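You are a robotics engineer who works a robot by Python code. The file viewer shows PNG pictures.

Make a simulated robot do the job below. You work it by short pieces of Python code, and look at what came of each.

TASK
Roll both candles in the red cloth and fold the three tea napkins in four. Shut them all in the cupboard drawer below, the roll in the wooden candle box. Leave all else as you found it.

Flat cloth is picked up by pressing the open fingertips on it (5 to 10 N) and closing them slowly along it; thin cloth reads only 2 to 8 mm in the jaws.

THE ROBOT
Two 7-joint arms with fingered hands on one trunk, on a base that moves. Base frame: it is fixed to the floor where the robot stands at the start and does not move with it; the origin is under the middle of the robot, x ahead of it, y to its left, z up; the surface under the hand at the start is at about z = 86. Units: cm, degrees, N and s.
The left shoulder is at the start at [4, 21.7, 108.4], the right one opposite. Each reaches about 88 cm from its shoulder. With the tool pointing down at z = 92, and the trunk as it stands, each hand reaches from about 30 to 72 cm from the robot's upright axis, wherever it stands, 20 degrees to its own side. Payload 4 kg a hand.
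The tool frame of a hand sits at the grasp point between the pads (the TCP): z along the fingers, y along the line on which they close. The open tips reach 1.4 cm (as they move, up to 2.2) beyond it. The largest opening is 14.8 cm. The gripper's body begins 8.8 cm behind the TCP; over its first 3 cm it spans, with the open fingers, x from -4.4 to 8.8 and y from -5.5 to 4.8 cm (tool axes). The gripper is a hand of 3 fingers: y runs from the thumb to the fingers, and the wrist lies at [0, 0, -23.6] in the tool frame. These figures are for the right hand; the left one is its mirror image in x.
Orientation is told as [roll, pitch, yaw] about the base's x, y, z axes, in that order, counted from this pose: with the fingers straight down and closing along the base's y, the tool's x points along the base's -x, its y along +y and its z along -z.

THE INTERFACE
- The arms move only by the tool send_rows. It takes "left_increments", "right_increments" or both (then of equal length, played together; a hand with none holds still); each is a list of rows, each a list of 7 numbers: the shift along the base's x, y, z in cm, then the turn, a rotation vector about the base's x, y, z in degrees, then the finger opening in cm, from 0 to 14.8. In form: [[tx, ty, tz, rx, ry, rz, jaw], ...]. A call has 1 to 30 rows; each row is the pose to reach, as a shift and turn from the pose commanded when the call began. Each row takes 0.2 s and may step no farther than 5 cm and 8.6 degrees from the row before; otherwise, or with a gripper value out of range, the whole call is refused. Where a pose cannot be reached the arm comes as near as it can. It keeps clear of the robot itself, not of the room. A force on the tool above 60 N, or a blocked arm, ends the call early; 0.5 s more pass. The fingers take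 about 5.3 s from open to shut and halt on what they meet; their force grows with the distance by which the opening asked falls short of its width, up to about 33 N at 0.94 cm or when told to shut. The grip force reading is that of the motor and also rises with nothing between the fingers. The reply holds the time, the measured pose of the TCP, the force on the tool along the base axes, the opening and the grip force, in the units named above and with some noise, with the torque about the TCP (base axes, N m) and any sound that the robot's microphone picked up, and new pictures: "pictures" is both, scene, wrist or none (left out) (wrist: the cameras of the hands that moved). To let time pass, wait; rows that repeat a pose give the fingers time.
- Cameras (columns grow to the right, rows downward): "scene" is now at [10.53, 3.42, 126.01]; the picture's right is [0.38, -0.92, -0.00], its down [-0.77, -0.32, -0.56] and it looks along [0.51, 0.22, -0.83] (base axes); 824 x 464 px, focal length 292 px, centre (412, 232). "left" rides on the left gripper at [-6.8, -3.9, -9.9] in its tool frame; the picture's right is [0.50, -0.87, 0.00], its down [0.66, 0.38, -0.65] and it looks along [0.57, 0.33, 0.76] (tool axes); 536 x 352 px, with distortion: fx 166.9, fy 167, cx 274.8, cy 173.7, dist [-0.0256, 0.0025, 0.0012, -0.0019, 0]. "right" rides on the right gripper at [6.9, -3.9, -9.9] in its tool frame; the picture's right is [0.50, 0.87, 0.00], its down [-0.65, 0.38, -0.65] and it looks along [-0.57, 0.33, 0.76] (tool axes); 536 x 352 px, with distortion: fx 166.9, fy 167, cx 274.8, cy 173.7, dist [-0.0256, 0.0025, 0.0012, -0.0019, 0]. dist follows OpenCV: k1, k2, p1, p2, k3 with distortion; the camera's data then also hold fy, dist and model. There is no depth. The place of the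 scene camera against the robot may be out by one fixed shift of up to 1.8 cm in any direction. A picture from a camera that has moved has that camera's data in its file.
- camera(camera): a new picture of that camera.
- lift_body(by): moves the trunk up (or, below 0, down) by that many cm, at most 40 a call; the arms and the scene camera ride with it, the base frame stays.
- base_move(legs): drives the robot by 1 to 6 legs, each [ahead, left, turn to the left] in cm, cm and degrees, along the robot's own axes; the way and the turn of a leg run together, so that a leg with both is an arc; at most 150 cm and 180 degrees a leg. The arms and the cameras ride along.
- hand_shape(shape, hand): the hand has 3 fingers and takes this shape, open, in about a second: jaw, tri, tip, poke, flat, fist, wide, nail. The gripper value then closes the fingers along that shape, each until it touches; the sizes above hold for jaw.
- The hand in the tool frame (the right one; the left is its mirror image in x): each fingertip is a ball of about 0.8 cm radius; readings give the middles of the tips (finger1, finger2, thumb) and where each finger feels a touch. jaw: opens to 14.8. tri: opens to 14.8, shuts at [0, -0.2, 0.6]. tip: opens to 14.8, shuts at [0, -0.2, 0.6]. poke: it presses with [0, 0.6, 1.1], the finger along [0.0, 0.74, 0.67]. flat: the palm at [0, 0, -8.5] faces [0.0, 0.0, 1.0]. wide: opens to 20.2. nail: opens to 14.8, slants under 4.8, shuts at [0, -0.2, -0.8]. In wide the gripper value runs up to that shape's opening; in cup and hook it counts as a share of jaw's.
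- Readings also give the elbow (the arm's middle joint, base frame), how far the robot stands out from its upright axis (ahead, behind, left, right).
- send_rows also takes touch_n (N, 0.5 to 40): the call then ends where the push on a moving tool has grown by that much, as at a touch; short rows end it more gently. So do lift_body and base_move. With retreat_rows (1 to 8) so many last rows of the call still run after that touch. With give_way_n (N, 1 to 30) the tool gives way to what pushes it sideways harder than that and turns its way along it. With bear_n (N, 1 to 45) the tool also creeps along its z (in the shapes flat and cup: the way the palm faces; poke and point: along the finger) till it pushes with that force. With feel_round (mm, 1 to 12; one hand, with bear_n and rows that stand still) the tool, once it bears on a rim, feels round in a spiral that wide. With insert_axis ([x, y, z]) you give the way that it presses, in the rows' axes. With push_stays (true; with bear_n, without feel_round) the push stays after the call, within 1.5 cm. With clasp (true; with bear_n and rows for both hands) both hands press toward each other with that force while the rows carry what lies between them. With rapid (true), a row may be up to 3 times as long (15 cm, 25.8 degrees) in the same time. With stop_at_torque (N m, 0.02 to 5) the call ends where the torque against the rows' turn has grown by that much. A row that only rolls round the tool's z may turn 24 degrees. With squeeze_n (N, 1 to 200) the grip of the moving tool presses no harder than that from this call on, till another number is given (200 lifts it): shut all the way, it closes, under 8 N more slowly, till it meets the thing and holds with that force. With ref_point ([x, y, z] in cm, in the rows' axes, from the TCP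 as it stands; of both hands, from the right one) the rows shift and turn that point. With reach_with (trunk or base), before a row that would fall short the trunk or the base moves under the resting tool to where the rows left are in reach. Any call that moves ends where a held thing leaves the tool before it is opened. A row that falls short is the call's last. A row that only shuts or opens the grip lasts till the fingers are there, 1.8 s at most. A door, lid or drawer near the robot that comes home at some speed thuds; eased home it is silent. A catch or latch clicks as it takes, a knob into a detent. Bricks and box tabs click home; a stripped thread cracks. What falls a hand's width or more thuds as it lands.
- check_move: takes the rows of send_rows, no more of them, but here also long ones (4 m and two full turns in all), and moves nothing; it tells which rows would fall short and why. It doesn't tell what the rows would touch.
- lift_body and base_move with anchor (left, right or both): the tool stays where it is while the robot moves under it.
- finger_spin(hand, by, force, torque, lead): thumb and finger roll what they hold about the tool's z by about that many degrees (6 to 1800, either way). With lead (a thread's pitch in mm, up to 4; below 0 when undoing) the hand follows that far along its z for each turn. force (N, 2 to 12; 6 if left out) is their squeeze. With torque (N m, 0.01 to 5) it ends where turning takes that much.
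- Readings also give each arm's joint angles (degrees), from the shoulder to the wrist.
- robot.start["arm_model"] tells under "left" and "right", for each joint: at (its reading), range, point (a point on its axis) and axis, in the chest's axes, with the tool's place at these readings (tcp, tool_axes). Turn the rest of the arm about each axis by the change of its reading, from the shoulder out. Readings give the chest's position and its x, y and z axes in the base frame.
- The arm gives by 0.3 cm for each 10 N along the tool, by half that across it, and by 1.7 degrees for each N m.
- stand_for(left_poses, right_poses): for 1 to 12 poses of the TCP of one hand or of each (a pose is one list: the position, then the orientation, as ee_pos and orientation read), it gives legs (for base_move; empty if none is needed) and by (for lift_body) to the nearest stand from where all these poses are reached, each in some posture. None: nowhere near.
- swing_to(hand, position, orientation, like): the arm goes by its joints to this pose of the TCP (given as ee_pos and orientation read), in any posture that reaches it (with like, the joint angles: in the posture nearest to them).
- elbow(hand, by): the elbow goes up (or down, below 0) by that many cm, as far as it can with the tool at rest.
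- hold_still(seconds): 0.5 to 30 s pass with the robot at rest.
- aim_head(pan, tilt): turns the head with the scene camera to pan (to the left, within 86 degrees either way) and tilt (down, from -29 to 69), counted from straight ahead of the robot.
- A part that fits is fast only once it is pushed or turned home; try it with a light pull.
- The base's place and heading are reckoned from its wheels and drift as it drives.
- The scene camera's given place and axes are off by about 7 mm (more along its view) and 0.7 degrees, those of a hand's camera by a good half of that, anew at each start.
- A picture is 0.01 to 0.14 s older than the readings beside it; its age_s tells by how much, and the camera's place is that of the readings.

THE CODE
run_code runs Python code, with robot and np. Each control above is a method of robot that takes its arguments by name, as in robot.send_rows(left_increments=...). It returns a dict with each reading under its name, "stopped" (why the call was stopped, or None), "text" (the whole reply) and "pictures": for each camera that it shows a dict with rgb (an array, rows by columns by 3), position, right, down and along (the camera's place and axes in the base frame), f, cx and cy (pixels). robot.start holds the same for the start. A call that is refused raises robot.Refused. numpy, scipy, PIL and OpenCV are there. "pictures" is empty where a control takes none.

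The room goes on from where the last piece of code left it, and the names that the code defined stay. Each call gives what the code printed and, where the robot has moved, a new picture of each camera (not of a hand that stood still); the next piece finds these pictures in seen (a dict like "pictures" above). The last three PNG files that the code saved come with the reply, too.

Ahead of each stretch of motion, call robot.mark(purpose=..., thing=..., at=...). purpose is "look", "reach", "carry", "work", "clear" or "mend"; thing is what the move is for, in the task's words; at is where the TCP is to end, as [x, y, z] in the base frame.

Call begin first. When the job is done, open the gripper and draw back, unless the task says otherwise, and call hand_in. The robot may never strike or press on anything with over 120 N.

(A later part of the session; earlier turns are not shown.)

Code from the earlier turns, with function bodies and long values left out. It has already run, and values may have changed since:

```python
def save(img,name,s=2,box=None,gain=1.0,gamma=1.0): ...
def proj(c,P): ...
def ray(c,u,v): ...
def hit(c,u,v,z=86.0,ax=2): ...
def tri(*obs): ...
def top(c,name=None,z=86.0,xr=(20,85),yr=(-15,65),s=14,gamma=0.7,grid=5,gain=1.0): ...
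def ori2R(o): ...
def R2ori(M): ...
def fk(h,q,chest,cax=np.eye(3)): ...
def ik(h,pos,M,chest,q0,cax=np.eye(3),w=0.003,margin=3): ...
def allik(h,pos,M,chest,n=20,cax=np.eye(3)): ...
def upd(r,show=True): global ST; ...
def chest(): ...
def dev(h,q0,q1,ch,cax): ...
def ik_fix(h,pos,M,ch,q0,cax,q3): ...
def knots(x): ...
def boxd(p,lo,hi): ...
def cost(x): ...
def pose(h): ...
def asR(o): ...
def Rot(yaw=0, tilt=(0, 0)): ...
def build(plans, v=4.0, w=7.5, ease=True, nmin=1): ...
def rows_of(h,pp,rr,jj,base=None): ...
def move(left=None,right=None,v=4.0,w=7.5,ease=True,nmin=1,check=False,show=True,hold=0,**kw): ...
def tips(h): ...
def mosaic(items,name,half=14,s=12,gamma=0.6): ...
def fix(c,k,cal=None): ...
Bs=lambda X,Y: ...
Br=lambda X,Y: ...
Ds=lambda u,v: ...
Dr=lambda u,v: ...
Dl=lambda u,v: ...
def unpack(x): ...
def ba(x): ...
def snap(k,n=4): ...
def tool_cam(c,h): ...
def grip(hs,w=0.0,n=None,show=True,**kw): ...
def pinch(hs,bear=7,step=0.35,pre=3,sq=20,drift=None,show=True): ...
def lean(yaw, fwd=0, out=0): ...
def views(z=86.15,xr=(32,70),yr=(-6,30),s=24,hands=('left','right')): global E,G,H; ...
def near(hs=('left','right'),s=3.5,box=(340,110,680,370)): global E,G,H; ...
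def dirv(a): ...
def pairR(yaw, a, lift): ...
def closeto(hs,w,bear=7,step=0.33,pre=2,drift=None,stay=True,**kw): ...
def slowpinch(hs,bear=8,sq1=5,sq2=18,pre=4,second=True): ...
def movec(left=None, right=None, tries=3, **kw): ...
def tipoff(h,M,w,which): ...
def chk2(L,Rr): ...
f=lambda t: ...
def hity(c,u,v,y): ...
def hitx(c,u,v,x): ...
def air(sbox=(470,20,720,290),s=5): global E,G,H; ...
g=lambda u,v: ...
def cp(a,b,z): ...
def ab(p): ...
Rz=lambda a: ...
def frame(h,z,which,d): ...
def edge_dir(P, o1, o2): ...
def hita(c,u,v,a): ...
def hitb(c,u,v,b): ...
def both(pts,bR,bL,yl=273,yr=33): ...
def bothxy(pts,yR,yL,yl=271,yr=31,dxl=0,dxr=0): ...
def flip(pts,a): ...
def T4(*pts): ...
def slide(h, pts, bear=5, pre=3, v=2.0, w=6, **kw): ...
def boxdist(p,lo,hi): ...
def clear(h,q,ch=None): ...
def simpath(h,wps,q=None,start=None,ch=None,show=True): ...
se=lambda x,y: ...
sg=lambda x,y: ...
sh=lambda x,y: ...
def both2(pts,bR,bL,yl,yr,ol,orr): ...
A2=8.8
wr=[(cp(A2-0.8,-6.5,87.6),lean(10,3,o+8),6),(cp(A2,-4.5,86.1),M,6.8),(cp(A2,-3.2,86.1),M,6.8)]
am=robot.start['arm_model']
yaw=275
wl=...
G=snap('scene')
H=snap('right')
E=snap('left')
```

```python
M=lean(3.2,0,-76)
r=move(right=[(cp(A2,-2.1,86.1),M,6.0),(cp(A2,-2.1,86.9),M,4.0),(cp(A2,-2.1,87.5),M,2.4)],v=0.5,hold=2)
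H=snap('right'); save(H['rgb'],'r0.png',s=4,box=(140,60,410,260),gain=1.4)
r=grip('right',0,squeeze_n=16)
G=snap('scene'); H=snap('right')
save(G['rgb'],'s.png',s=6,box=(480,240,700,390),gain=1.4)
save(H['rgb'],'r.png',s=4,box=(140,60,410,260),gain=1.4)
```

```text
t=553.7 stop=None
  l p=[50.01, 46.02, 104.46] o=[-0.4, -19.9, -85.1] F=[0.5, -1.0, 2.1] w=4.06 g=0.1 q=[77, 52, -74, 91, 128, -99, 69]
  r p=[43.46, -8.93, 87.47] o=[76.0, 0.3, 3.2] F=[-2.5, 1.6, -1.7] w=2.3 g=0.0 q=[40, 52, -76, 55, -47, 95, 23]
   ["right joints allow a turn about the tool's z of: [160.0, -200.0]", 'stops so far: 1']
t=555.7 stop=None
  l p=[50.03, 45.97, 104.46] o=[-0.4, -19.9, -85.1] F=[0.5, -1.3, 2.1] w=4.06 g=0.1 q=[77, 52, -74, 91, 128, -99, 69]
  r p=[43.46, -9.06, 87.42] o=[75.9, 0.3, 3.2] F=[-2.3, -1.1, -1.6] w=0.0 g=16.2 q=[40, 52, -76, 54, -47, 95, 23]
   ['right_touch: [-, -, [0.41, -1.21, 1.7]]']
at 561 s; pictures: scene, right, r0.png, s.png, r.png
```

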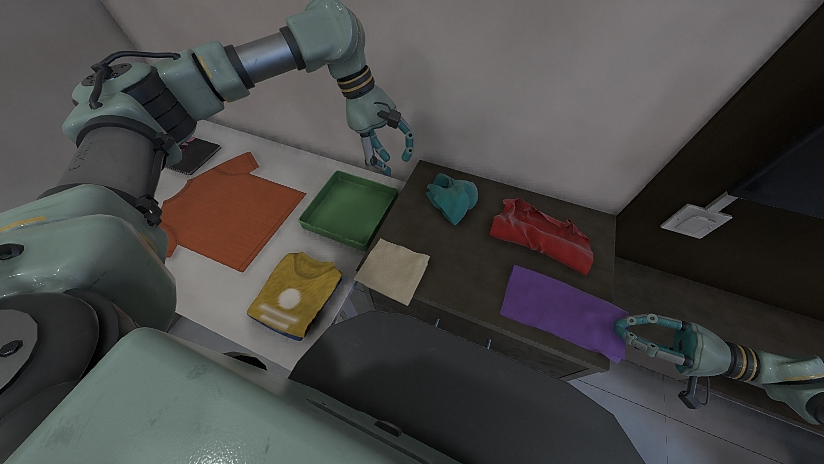

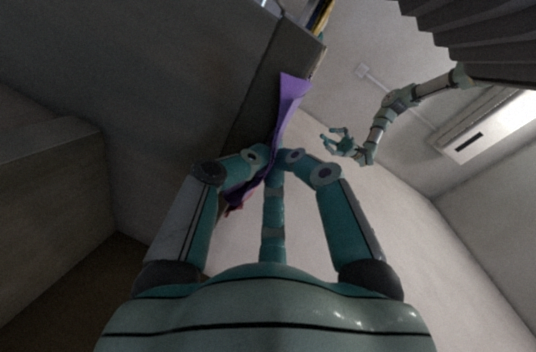

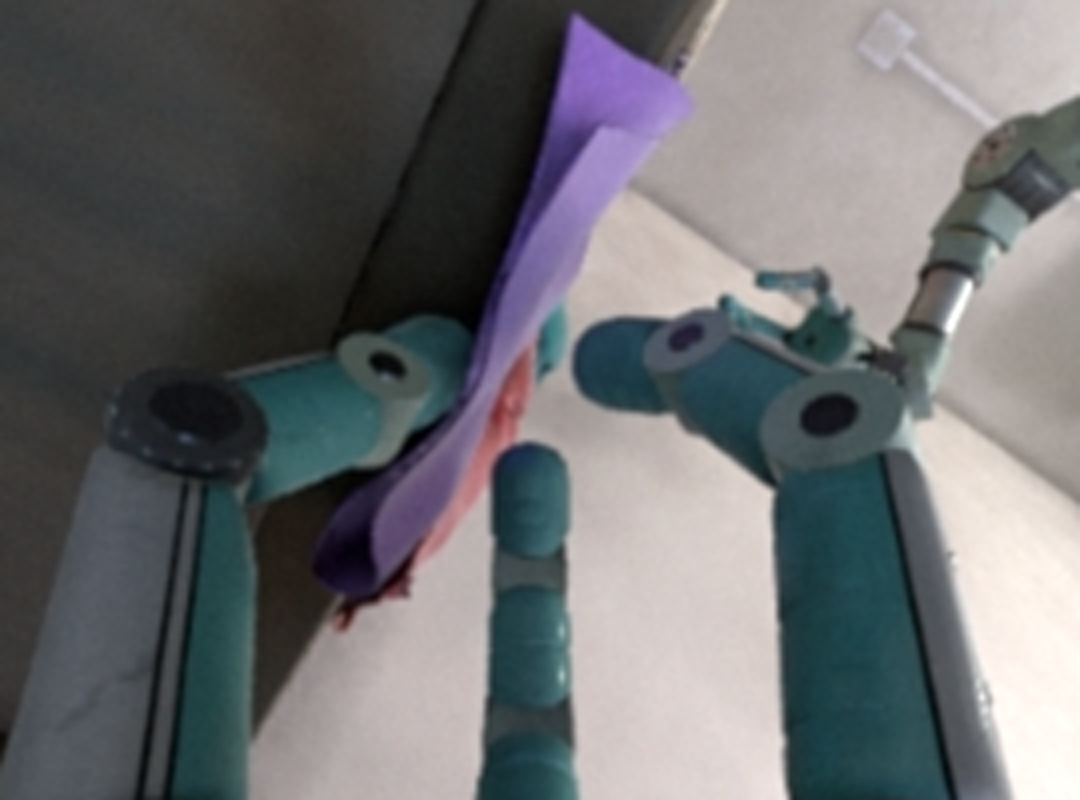

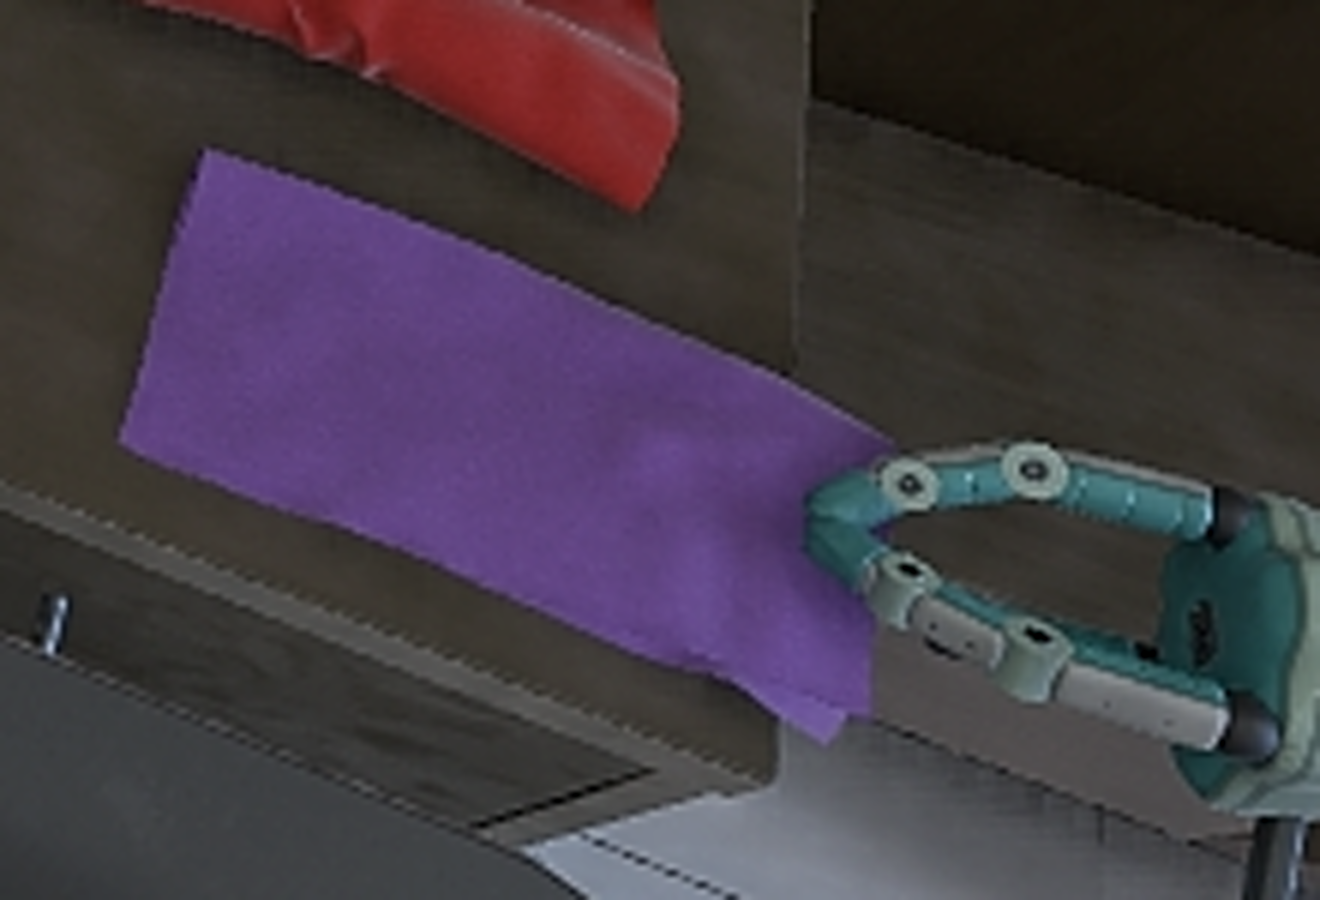

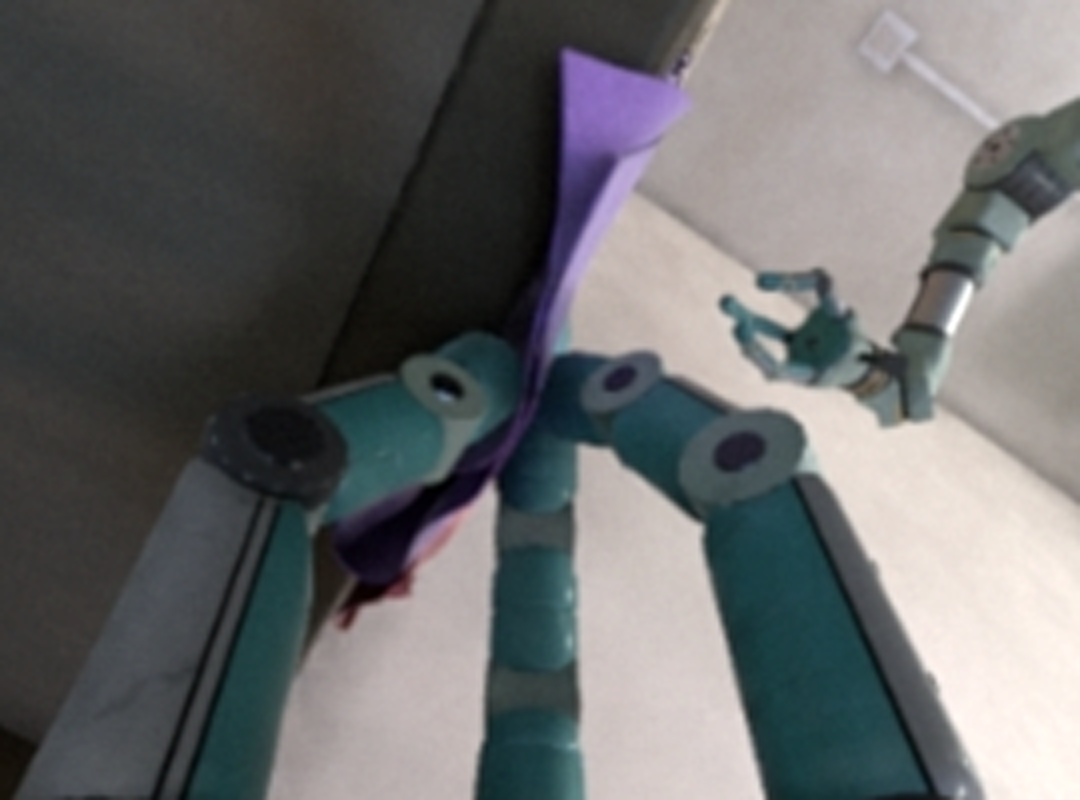

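```python
wp=flip([(0.7,91.4,-55),(4.7,94.7,-28),(9.1,95.8,-2),(13.5,93.6,17),(16.6,90.9,31)],A2)
simpath('right',wp+flip([(18.7,88.5,54)],A2))
rc=move(right=wp,check=True,show=False); print(rc['text'][:100])
if 'every row' in rc['text']:
    robot.mark(purpose='work',thing='purple tea napkin (second fold)',at=list(cp(A2,18.7,88.5)))
    r=move(right=wp,v=2.5,w=6)
    G=snap('scene'); H=snap('right'); E=snap('left')
    save(G['rgb'],'s.png',s=6,box=(440,210,660,380),gain=1.4)
    save(H['rgb'],'r.png',s=4,box=(140,60,410,260),gain=1.4)
```

```text
r [43.4 -6.7 91.8] q [ 51.  64. -80.  88. -60.  64.  63.] err 0.00 elb [ 22. -36. 118.] wr [ 44. -26. 105.] clear 19.9
r [43.1 -2.4 95.3] q [  71.   61.  -90.  111. -103.   66.  116.] err 0.00 elb [ 26. -34. 123.] wr [ 44. -13. 116.] clear 21.9
r [42.9  2.3 96.5] q [  85.   41. -101.  116. -127.   91.  140.] err 0.00 elb [ 35. -25. 126.] wr [ 43.   1. 120.] clear 26.3
r [42.6  6.9 94.3] q [  87.   20. -111.  107. -133.  105.  147.] err 0.00 elb [ 41. -12. 127.] wr [ 42.  14. 117.] clear 25.5
r [42.4 10.1 91.5] q [  86.    4. -119.   93. -132.  113.  145.] err 0.00 elb [ 41.  -2. 125.] wr [ 42.  22. 112.] clear 20.9
r [42.3 12.4 88.9] q [  79.  -19. -136.   64. -130.  126.  130.] err 0.00 elb [ 37.  11. 121.] wr [ 41.  31. 103.] clear 13.4
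16 rows: every row is in reach
right fingertips at the last pose, as now bent (base frame): [[42.1, 10.3, 90.7], [43.1, 10.3, 90.6], [42.6, 8.9, 91.4]]
every row is in reach
right fingertips at the last pose, as now bent (base frame): [[42.1, 10.3, 90.
t=570.2 stop=None
  l p=[50.0, 46.19, 104.47] o=[-0.4, -20.0, -85.1] F=[0.1, -0.9, 1.4] w=4.06 g=0.0 q=[77, 52, -74, 92, 128, -99, 69]
  r p=[42.47, 10.25, 91.57] o=[-31.0, -0.2, 3.5] F=[0.4, 0.5, 2.1] w=0.0 g=15.9 q=[87, 3, -120, 94, -130, 110, 147]
   ["right joints allow a turn about the tool's z of: [40.0, -330.0]", 'stops so far: 1']
at 575 s; pictures: scene, right, s.png, r.png
```

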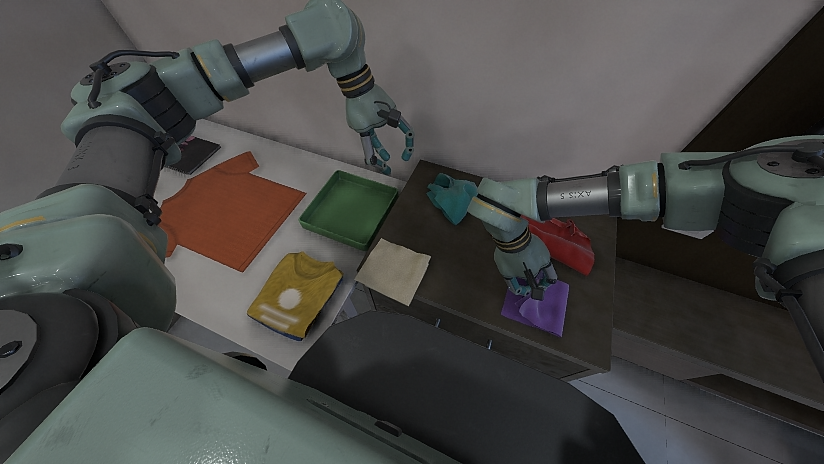

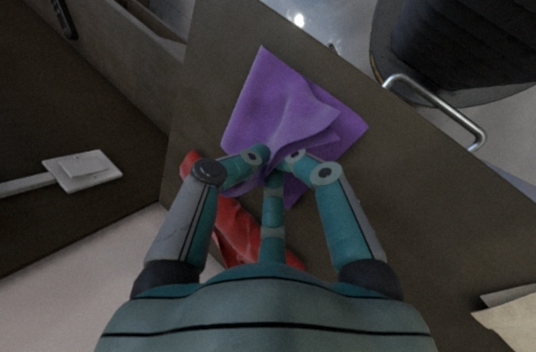

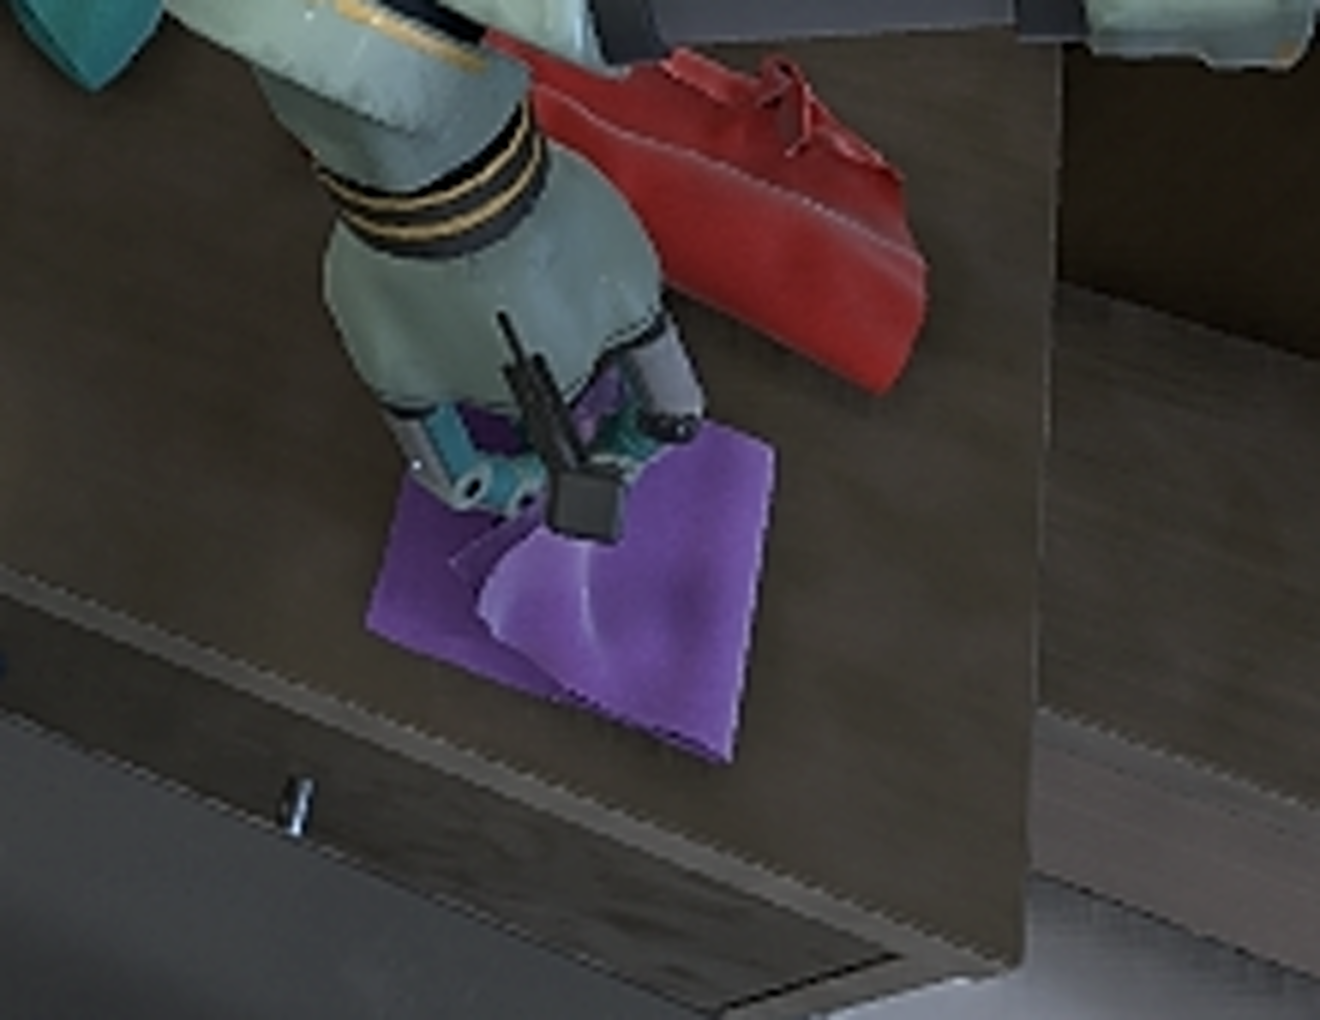

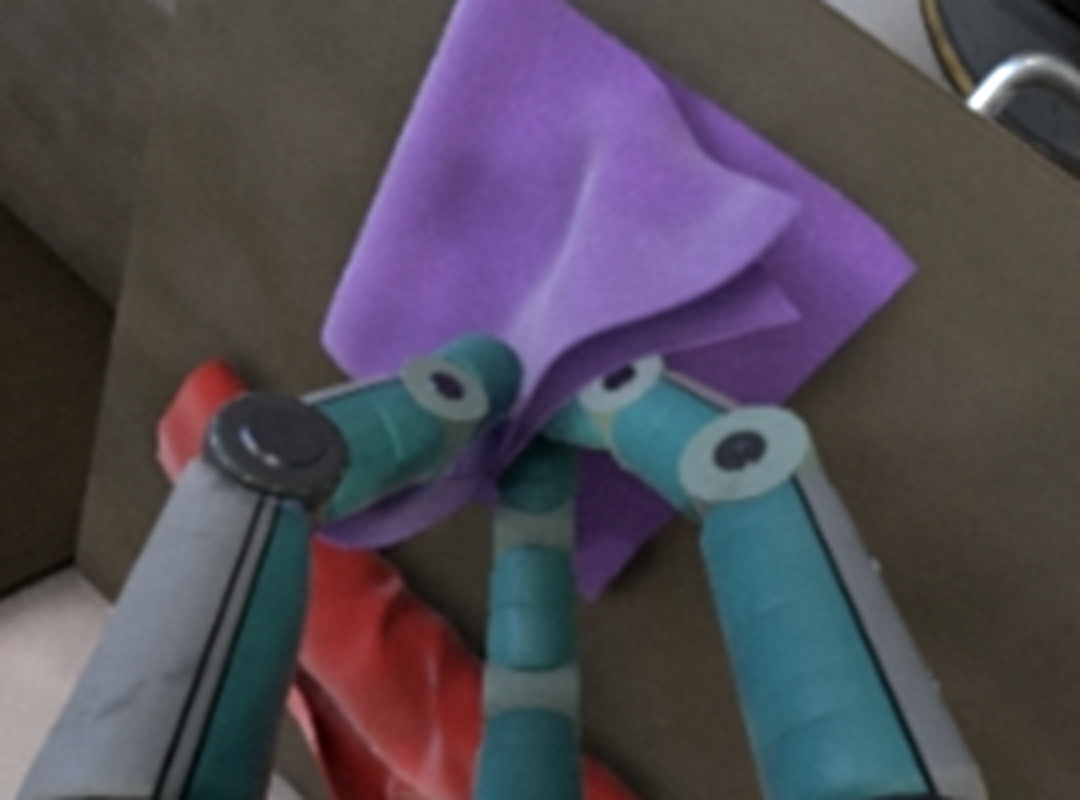

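```python
for nm,(u,v) in [('fold near',(732,762)),('fold far',(775,450)),('end near',(368,628))]:
    print(nm, ab(hit(G,440+u/6,210+v/6,86.8)))
for nm,(u,v) in [('fold far',(322,340)),('end near',(918,268)),('end far',(595,600))]:
    print(nm, ab(hit(H,140+u/4,60+v/4,86.6)))
print('fold near H',ab(hit(H,262,46,86.8)))
wp=flip([(18.8,88.6,52)],A2)
simpath('right',wp)
rc=move(right=wp,check=True,show=False); print(rc['text'][:100])
```

```text
fold near [ 2.81  8.9  86.8 ]
fold far [14.81  9.03 86.8 ]
end near [ 2.43 21.05 86.8 ]
fold far [14.83  8.95 86.6 ]
end near [ 2.76 20.81 86.6 ]
end far [15.23 21.01 86.6 ]
fold near H [ 2.89  9.   86.8 ]
r [42.3 12.5 89. ] q [  81.  -17. -136.   67. -127.  123.  133.] err 0.00 elb [ 38.  10. 122.] wr [ 41.  31. 104.] clear 14.1
5 rows: every row is in reach
right fingertips at the last pose, as now bent (base frame): [[41.9, 12.2, 88.2], [42.9, 12.2, 88.1], [42.4, 11.2, 89.3]]
every row is in reach
right fingertips at the last pose, as now bent (base frame): [[41.9, 12.2, 88.
at 575 s; pictures: scene
```

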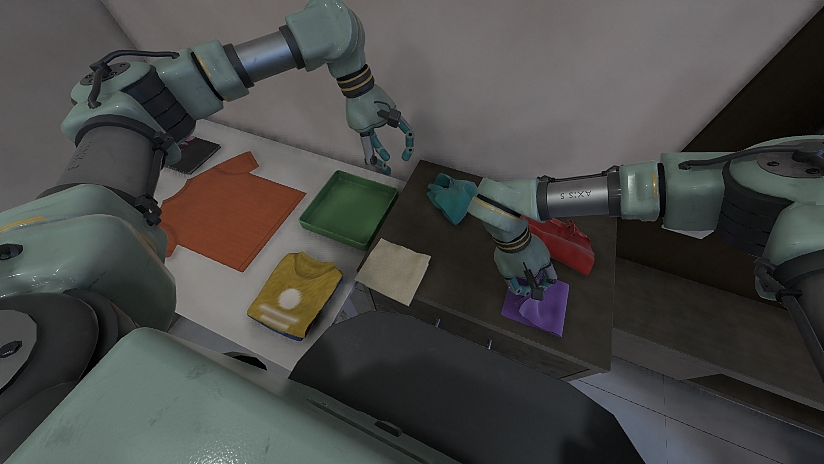

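```python
wp=flip([(18.5,88.6,52)],A2)
r=move(right=wp,v=1.5,w=5)
G=snap('scene'); H=snap('right')
save(G['rgb'],'s.png',s=6,box=(440,210,660,380),gain=1.4)
save(H['rgb'],'r.png',s=4,box=(140,30,410,260),gain=1.4)
for nm,(u,v) in [('fold near H',(262,46))]: pass
```

```text
t=576.3 stop=None
  l p=[50.01, 46.19, 104.48] o=[-0.4, -19.9, -85.2] F=[0.5, -0.8, 1.2] w=4.06 g=0.1 q=[77, 52, -74, 92, 128, -99, 69]
  r p=[42.37, 12.2, 89.04] o=[-52.0, 0.2, 3.4] F=[1.2, 0.5, 2.3] w=0.0 g=15.4 q=[80, -15, -132, 69, -131, 125, 133]
   ["right joints allow a turn about the tool's z of: [50.0, -310.0]", 'stops so far: 1']
at 577 s; pictures: scene, right, s.png, r.png
```

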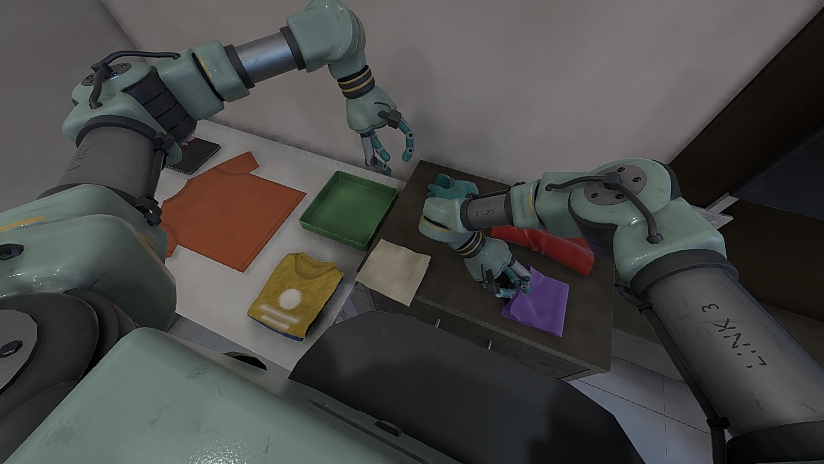

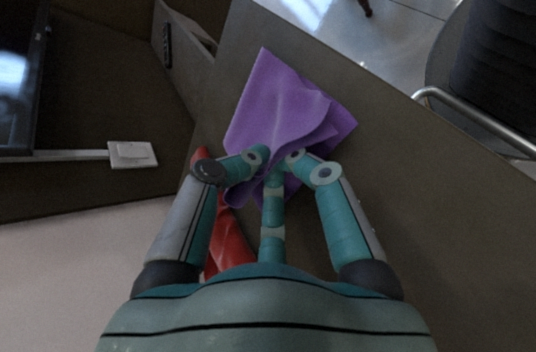

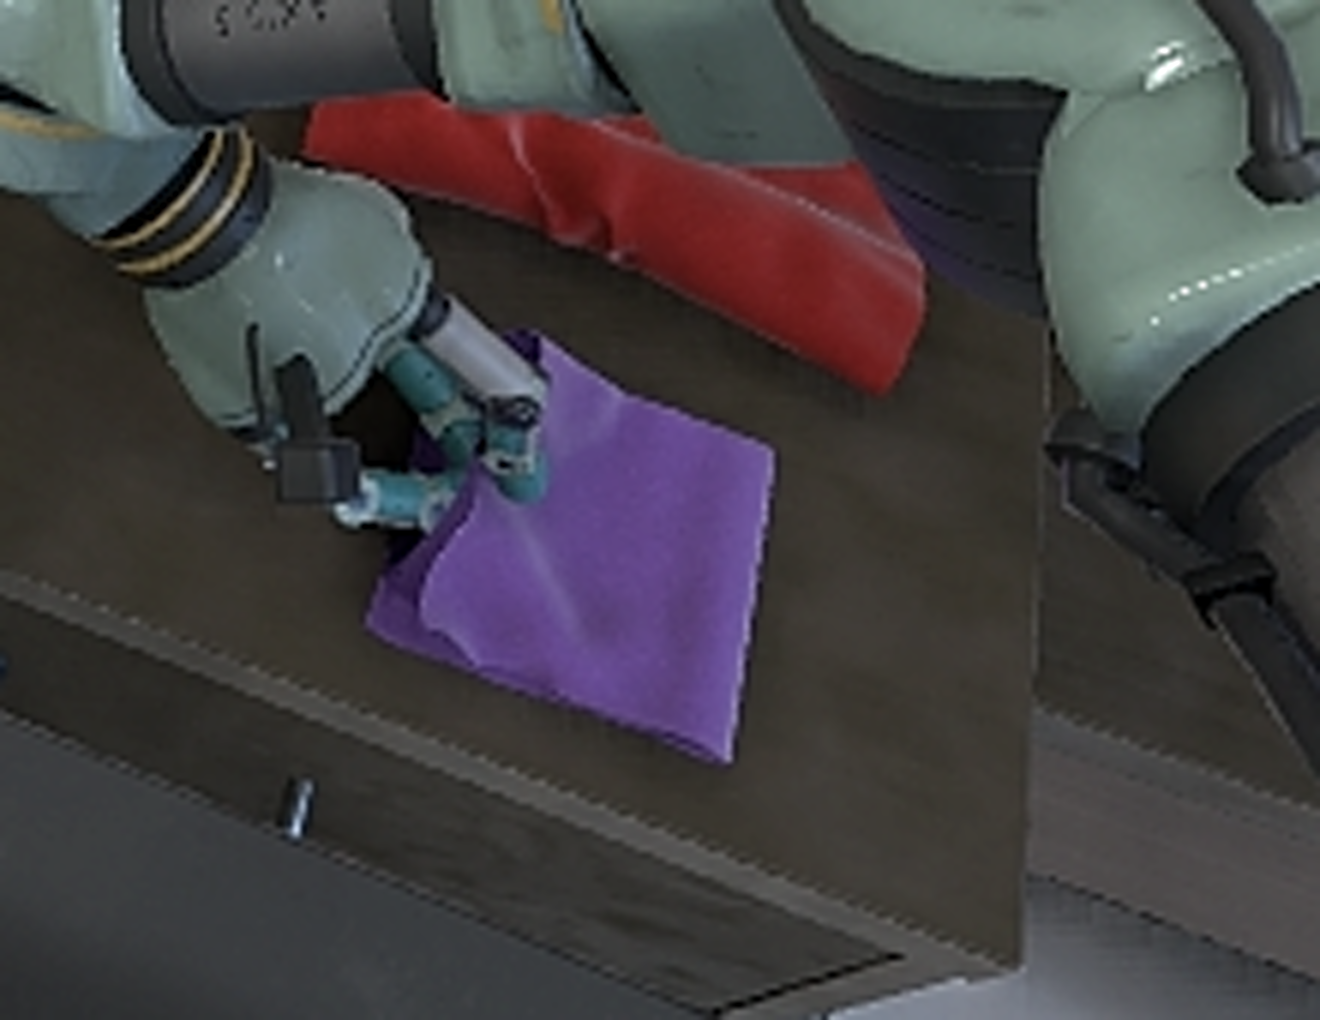

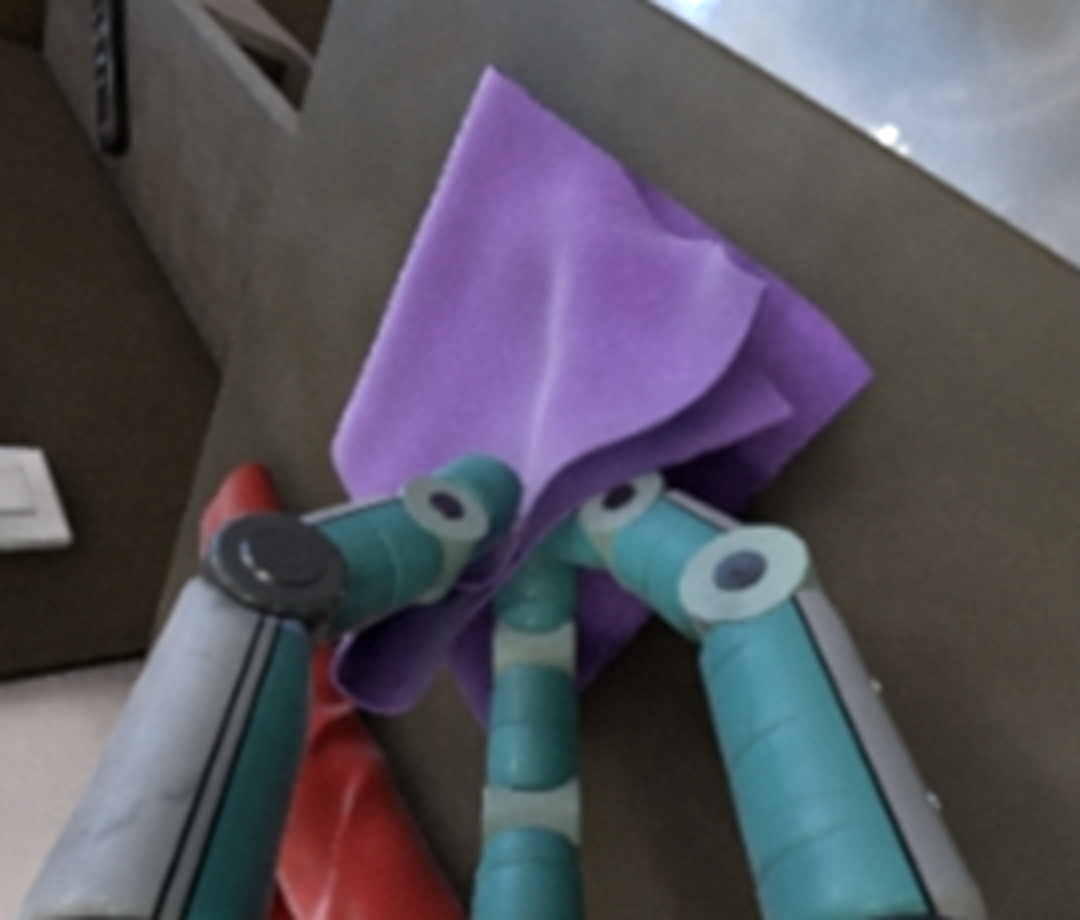

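```python
M=lean(3.2,0,52); p=pose('right')[0]; V=dirv(93.2); U=dirv(3.2)
V=np.array([V[0],V[1],0]); U=np.array([U[0],U[1],0])
wp=[(p+0.3*V+[0,0,0.1],M,1.6),(p+1.5*V+[0,0,0.3],M,2.4),(p+5.0*V+[0,0,0.5],M,2.6),(p+6*V+[0,0,4],lean(15,0,36),3.5),(cp(8.9,20,96),lean(45,0,12),5)]
simpath('right',wp+[(cp(8.9,16.5,88.7),lean(70,0,0),5),(cp(6,25,87.7),lean(20,0,0),5),(cp(4.7,31,87.7),lean(-22,0,0),5)])
rc=move(right=wp,check=True,show=False); print(rc['text'][:60])
if 'every row' in rc['text']:
    robot.mark(purpose='clear',thing='purple tea napkin',at=list(cp(8.9,20,96)))
    r=move(right=wp[:3],v=0.8,w=6)
    r=move(right=wp[3:],v=3,w=7)
    G=snap('scene'); H=snap('right')
    save(G['rgb'],'s.png',s=6,box=(440,210,660,380),gain=1.4)
    save(H['rgb'],'r.png',s=4,box=(140,0,410,230),gain=1.4)
```

```text
r [42.4 12.5 89.1] q [  80.  -16. -133.   67. -131.  126.  132.] err 0.00 elb [ 38.  10. 122.] wr [ 41.  31. 104.] clear 14.1
r [42.3 13.7 89.3] q [  80.  -18. -133.   65. -131.  127.  130.] err 0.00 elb [ 37.  11. 122.] wr [ 41.  32. 104.] clear 14.3
r [42.1 17.2 89.5] q [  73.  -20. -123.   56. -153.  143.  115.] err 0.01 elb [ 35.  12. 118.] wr [ 41.  36. 104.] clear 14.5
r [42.  18.2 93. ] q [  78.   -8. -108.   77. -150.  137.  115.] err 0.00 elb [ 39.   6. 121.] wr [ 41.  32. 112.] clear 17.0
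r [42.4 13.2 96. ] q [  79.   16.  -95.  104. -143.  119.   97.] err 0.00 elb [ 40. -10. 122.] wr [ 42.  18. 119.] clear 23.0
r [42.6  9.7 88.7] q [  69.   28.  -95.  107. -142.   98.   75.] err 0.00 elb [ 37. -17. 118.] wr [ 43.  10. 112.] clear 20.7
r [39.2 18.  87.7] q [  60.   16.  -87.  104. -155.  112.  124.] err 0.00 elb [ 37. -10. 112.] wr [ 39.  18. 111.] clear 19.7
r [37.6 23.9 87.7] q [  58.    7.  -85.   99. -161.  117.  165.] err 0.00 elb [ 36.  -4. 110.] wr [ 38.  24. 111.] clear 19.7
14 rows: every row is in reach
right fingertips at the last pose, as now bent (base frame): [[41.7, 13.1, 95.3], [42.4, 13.7, 95.1], [43.0, 12.3, 95.4]]
every row is in reach
right fingertips at the last pose, as 
t=579.1 stop=None
  l p=[50.0, 46.21, 104.46] o=[-0.4, -20.0, -85.1] F=[0.4, -1.1, 1.3] w=4.06 g=0.1 q=[77, 52, -75, 92, 128, -99, 69]
  r p=[42.06, 17.15, 89.47] o=[-52.1, 0.2, 2.9] F=[0.2, 1.0, 2.9] w=2.57 g=0.0 q=[78, -22, -132, 57, -133, 130, 125]
   ["right joints allow a turn about the tool's z of: [60.0, -290.0]", 'stops so far: 1']
t=581.8 stop=None
  l p=[50.0, 46.24, 104.45] o=[-0.4, -20.0, -85.1] F=[0.7, -0.9, 1.1] w=4.06 g=0.0 q=[77, 52, -74, 92, 128, -99, 69]
  r p=[42.37, 13.2, 96.09] o=[-9.0, 7.7, 44.3] F=[-0.1, 0.2, 0.7] w=4.9 g=0.0 q=[87, 15, -105, 105, -130, 105, 107]
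   ["right joints allow a turn about the tool's z of: [90.0, -290.0]", 'stops so far: 1']
at 582 s; pictures: scene, right, s.png, r.png
```

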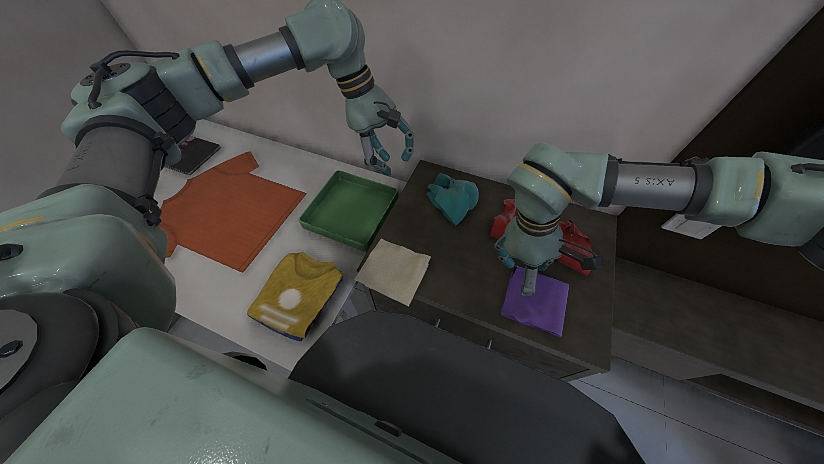

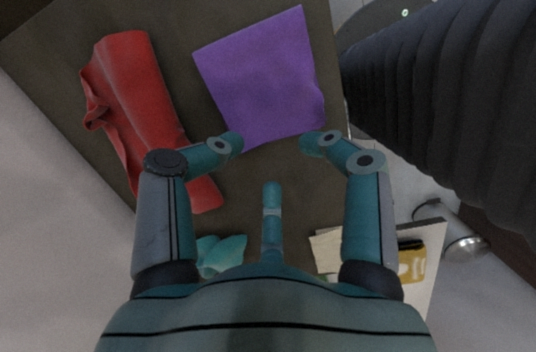

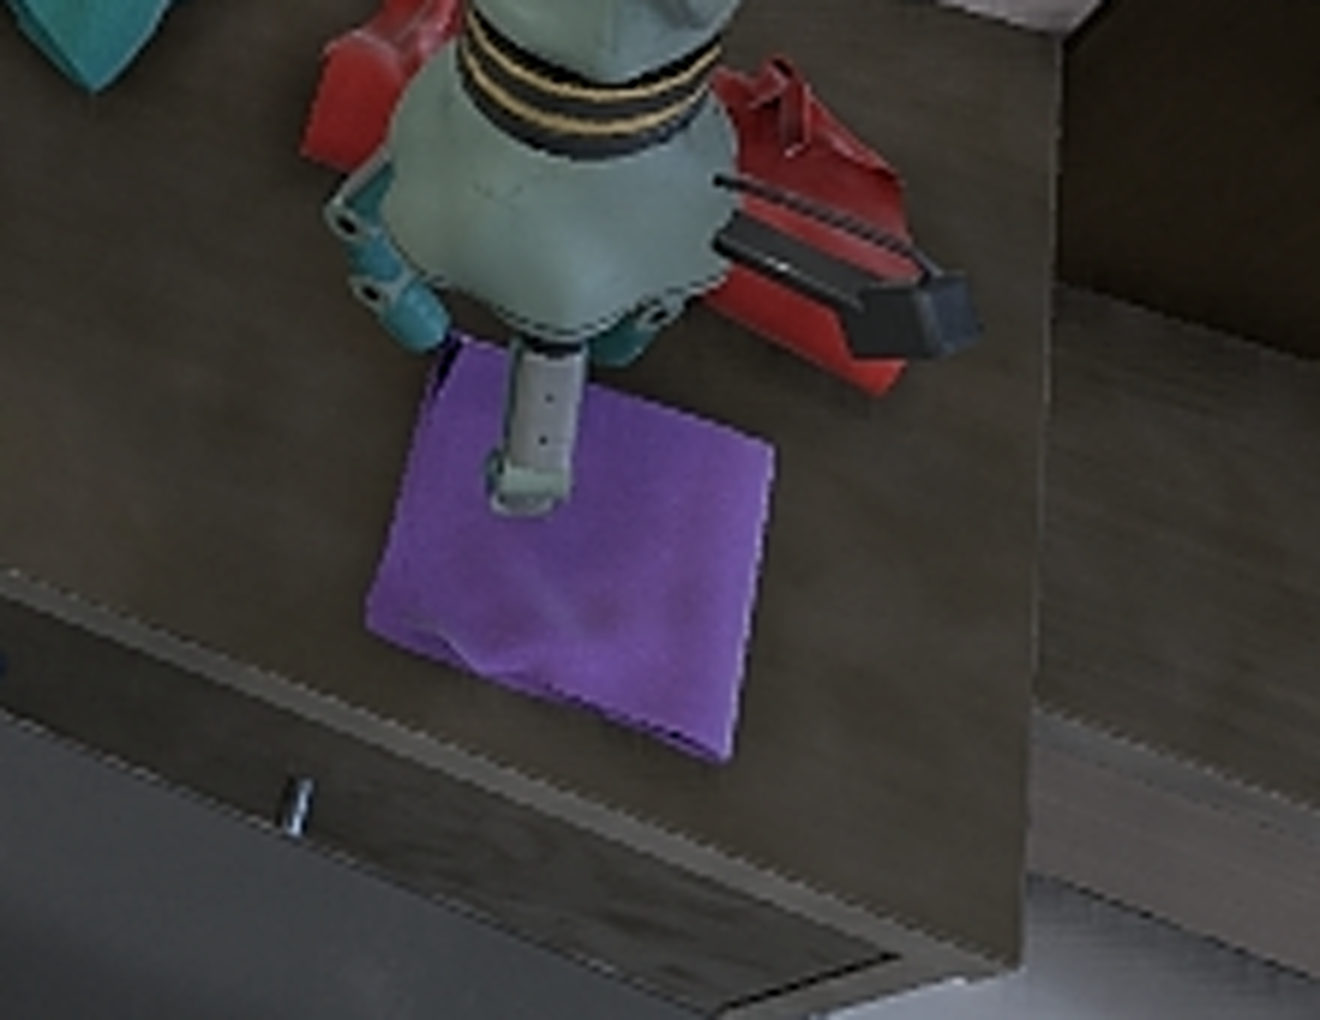

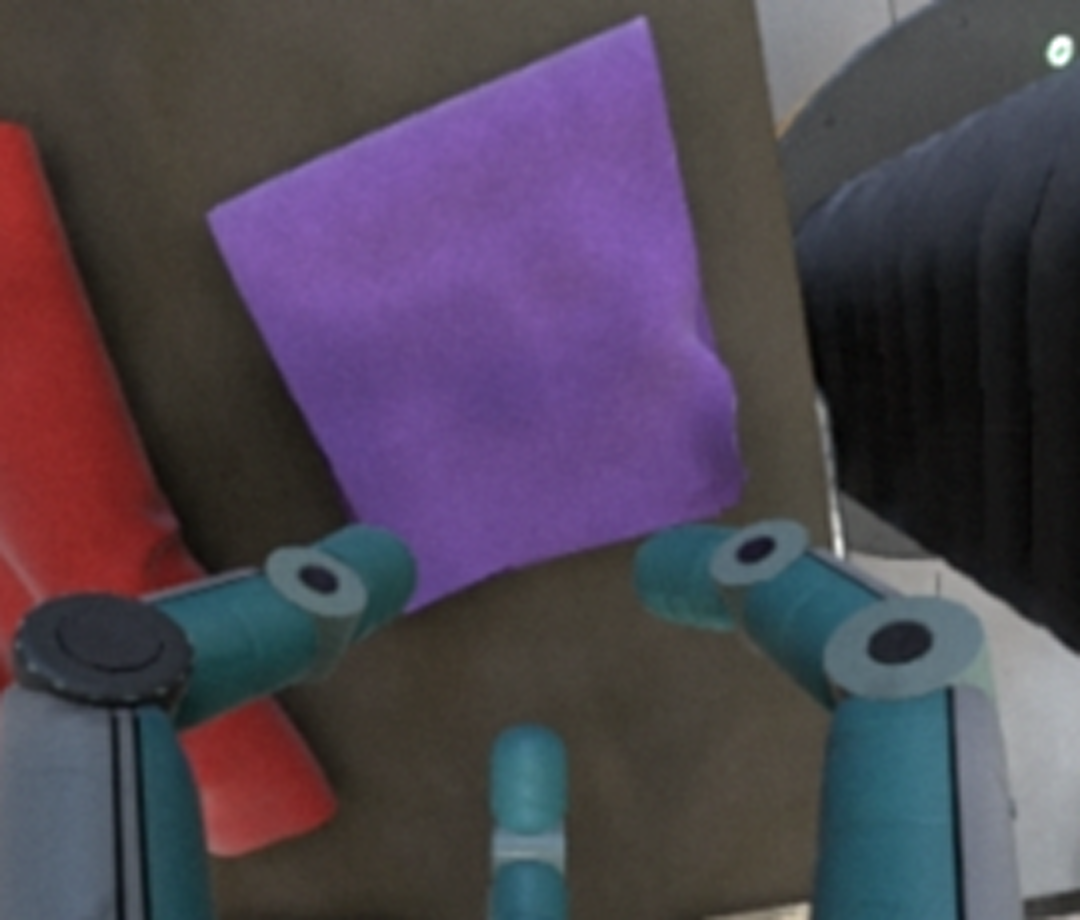

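```python
import dis
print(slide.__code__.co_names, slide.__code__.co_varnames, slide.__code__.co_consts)
dis.dis(slide)
```

```text
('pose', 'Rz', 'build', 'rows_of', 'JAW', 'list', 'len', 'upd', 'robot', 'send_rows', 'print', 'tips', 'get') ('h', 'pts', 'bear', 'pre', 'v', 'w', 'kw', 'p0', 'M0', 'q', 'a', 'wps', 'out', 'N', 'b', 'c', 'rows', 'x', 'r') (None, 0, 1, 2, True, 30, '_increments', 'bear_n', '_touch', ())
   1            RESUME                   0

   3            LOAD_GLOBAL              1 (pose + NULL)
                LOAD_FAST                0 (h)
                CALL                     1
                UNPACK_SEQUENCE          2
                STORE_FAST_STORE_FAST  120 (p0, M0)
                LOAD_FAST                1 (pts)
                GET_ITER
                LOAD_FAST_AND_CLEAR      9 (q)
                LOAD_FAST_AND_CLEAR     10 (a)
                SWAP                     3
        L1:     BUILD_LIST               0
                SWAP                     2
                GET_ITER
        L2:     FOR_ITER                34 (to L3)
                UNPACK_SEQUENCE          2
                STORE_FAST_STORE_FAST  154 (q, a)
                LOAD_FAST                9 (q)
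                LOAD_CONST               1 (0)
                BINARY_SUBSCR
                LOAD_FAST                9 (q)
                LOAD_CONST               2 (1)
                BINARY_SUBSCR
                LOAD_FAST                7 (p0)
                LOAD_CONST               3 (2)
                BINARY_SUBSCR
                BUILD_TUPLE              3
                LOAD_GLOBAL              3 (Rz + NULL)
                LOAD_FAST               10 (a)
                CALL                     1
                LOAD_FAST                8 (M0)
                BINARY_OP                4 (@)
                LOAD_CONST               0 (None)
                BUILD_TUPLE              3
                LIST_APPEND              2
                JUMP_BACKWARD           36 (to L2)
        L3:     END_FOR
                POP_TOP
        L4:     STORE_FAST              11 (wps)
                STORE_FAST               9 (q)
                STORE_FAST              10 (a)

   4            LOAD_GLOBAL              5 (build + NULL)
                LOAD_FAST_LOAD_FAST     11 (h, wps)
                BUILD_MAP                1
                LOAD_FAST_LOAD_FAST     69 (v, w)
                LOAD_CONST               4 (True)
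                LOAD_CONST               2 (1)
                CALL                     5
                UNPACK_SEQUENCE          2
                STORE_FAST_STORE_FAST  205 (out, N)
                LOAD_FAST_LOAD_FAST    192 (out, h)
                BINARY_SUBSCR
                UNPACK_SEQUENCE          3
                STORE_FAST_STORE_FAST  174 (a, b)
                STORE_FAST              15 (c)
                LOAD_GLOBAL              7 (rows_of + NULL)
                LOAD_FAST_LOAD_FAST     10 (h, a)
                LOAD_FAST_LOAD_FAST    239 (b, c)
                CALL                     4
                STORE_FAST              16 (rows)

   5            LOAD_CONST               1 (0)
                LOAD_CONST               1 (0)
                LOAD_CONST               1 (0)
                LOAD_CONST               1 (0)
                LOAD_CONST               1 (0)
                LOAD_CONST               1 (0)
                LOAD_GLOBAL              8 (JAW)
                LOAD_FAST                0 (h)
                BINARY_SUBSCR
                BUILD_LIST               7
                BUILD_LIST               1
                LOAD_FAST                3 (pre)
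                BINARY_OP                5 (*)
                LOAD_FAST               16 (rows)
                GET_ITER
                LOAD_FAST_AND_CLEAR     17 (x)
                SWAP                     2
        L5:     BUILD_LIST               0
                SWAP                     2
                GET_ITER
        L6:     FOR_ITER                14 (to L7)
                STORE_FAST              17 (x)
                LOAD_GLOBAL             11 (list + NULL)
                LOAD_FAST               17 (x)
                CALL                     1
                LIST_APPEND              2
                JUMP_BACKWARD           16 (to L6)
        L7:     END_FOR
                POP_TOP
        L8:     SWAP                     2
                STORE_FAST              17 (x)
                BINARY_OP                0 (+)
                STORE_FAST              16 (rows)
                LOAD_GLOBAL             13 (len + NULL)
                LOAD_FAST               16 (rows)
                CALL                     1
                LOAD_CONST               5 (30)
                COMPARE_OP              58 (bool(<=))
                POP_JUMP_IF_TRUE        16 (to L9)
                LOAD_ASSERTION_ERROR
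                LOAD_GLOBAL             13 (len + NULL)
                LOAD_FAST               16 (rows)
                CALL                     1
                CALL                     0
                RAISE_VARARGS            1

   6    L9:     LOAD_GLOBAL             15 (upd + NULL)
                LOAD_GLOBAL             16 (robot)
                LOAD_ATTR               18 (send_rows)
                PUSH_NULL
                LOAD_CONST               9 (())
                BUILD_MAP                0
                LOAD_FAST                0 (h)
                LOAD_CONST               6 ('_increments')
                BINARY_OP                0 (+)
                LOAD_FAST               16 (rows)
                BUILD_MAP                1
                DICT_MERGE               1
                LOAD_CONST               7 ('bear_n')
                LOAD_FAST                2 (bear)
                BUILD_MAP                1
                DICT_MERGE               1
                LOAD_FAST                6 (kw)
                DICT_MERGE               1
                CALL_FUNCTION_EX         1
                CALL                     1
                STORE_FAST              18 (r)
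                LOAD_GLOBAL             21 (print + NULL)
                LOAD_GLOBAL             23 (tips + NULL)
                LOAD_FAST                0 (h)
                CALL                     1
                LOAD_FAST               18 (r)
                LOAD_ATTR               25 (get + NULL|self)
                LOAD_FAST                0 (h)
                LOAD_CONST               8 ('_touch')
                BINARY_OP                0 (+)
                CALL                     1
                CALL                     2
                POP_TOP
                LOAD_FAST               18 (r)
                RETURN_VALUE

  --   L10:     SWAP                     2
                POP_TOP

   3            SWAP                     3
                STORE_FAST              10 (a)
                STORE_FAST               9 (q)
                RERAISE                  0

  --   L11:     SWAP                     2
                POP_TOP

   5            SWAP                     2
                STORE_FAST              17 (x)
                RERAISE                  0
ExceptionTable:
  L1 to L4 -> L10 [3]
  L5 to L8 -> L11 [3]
at 582 s; pictures: none, as the robot has not moved
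```

```python
robot.mark(purpose='reach',thing='purple tea napkin',at=list(cp(8.9,16.5,88.6)))
r=move(right=[(cp(8.9,16.5,91),lean(72,0,2),5),(cp(8.9,16.5,88.6),lean(75,0,0),5)],v=2.5)
robot.mark(purpose='carry',thing='purple tea napkin',at=list(cp(4.8,31.3,87.7)))
r=slide('right',[(cp(8.6,21,0)[:2],-30),(cp(8.0,25.5,0)[:2],-62),(cp(6.6,29,0)[:2],-88),(cp(5.2,31,0)[:2],-90)],bear=5,pre=4,push_stays=True)
G=snap('scene'); H=snap('right'); E=snap('left')
save(G['rgb'],'s.png',s=6,box=(340,190,560,360),gain=1.4)
save(H['rgb'],'r.png',s=2.5,gain=1.3)
save(E['rgb'],'e.png',s=2.5,gain=1.3)
```

```text
t=583.7 stop=None
  l p=[50.0, 46.19, 104.48] o=[-0.4, -20.0, -85.1] F=[0.8, -0.6, 1.2] w=4.06 g=0.1 q=[77, 52, -74, 91, 128, -99, 69]
  r p=[42.53, 9.62, 88.51] o=[0.0, 0.1, 75.1] F=[-0.4, -0.5, 0.5] w=4.92 g=0.1 q=[79, 26, -108, 107, -132, 84, 79]
   ["right joints allow a turn about the tool's z of: [120.0, -270.0]", 'stops so far: 1']
t=588.7 stop=None
  l p=[49.99, 46.18, 104.48] o=[-0.4, -20.0, -85.1] F=[0.7, -0.8, 1.0] w=4.06 g=0.0 q=[77, 52, -74, 91, 128, -99, 69]
  r p=[38.15, 23.96, 87.75] o=[0.2, -0.2, -15.0] F=[1.3, -1.1, 5.5] w=5.06 g=0.0 q=[63, 7, -91, 98, -152, 108, 165]
[[35.85 26.28 87.12]
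 [41.43 24.92 87.2 ]
 [37.32 20.71 87.21]] None
at 589 s; pictures: scene, right, s.png, r.png, e.png
```

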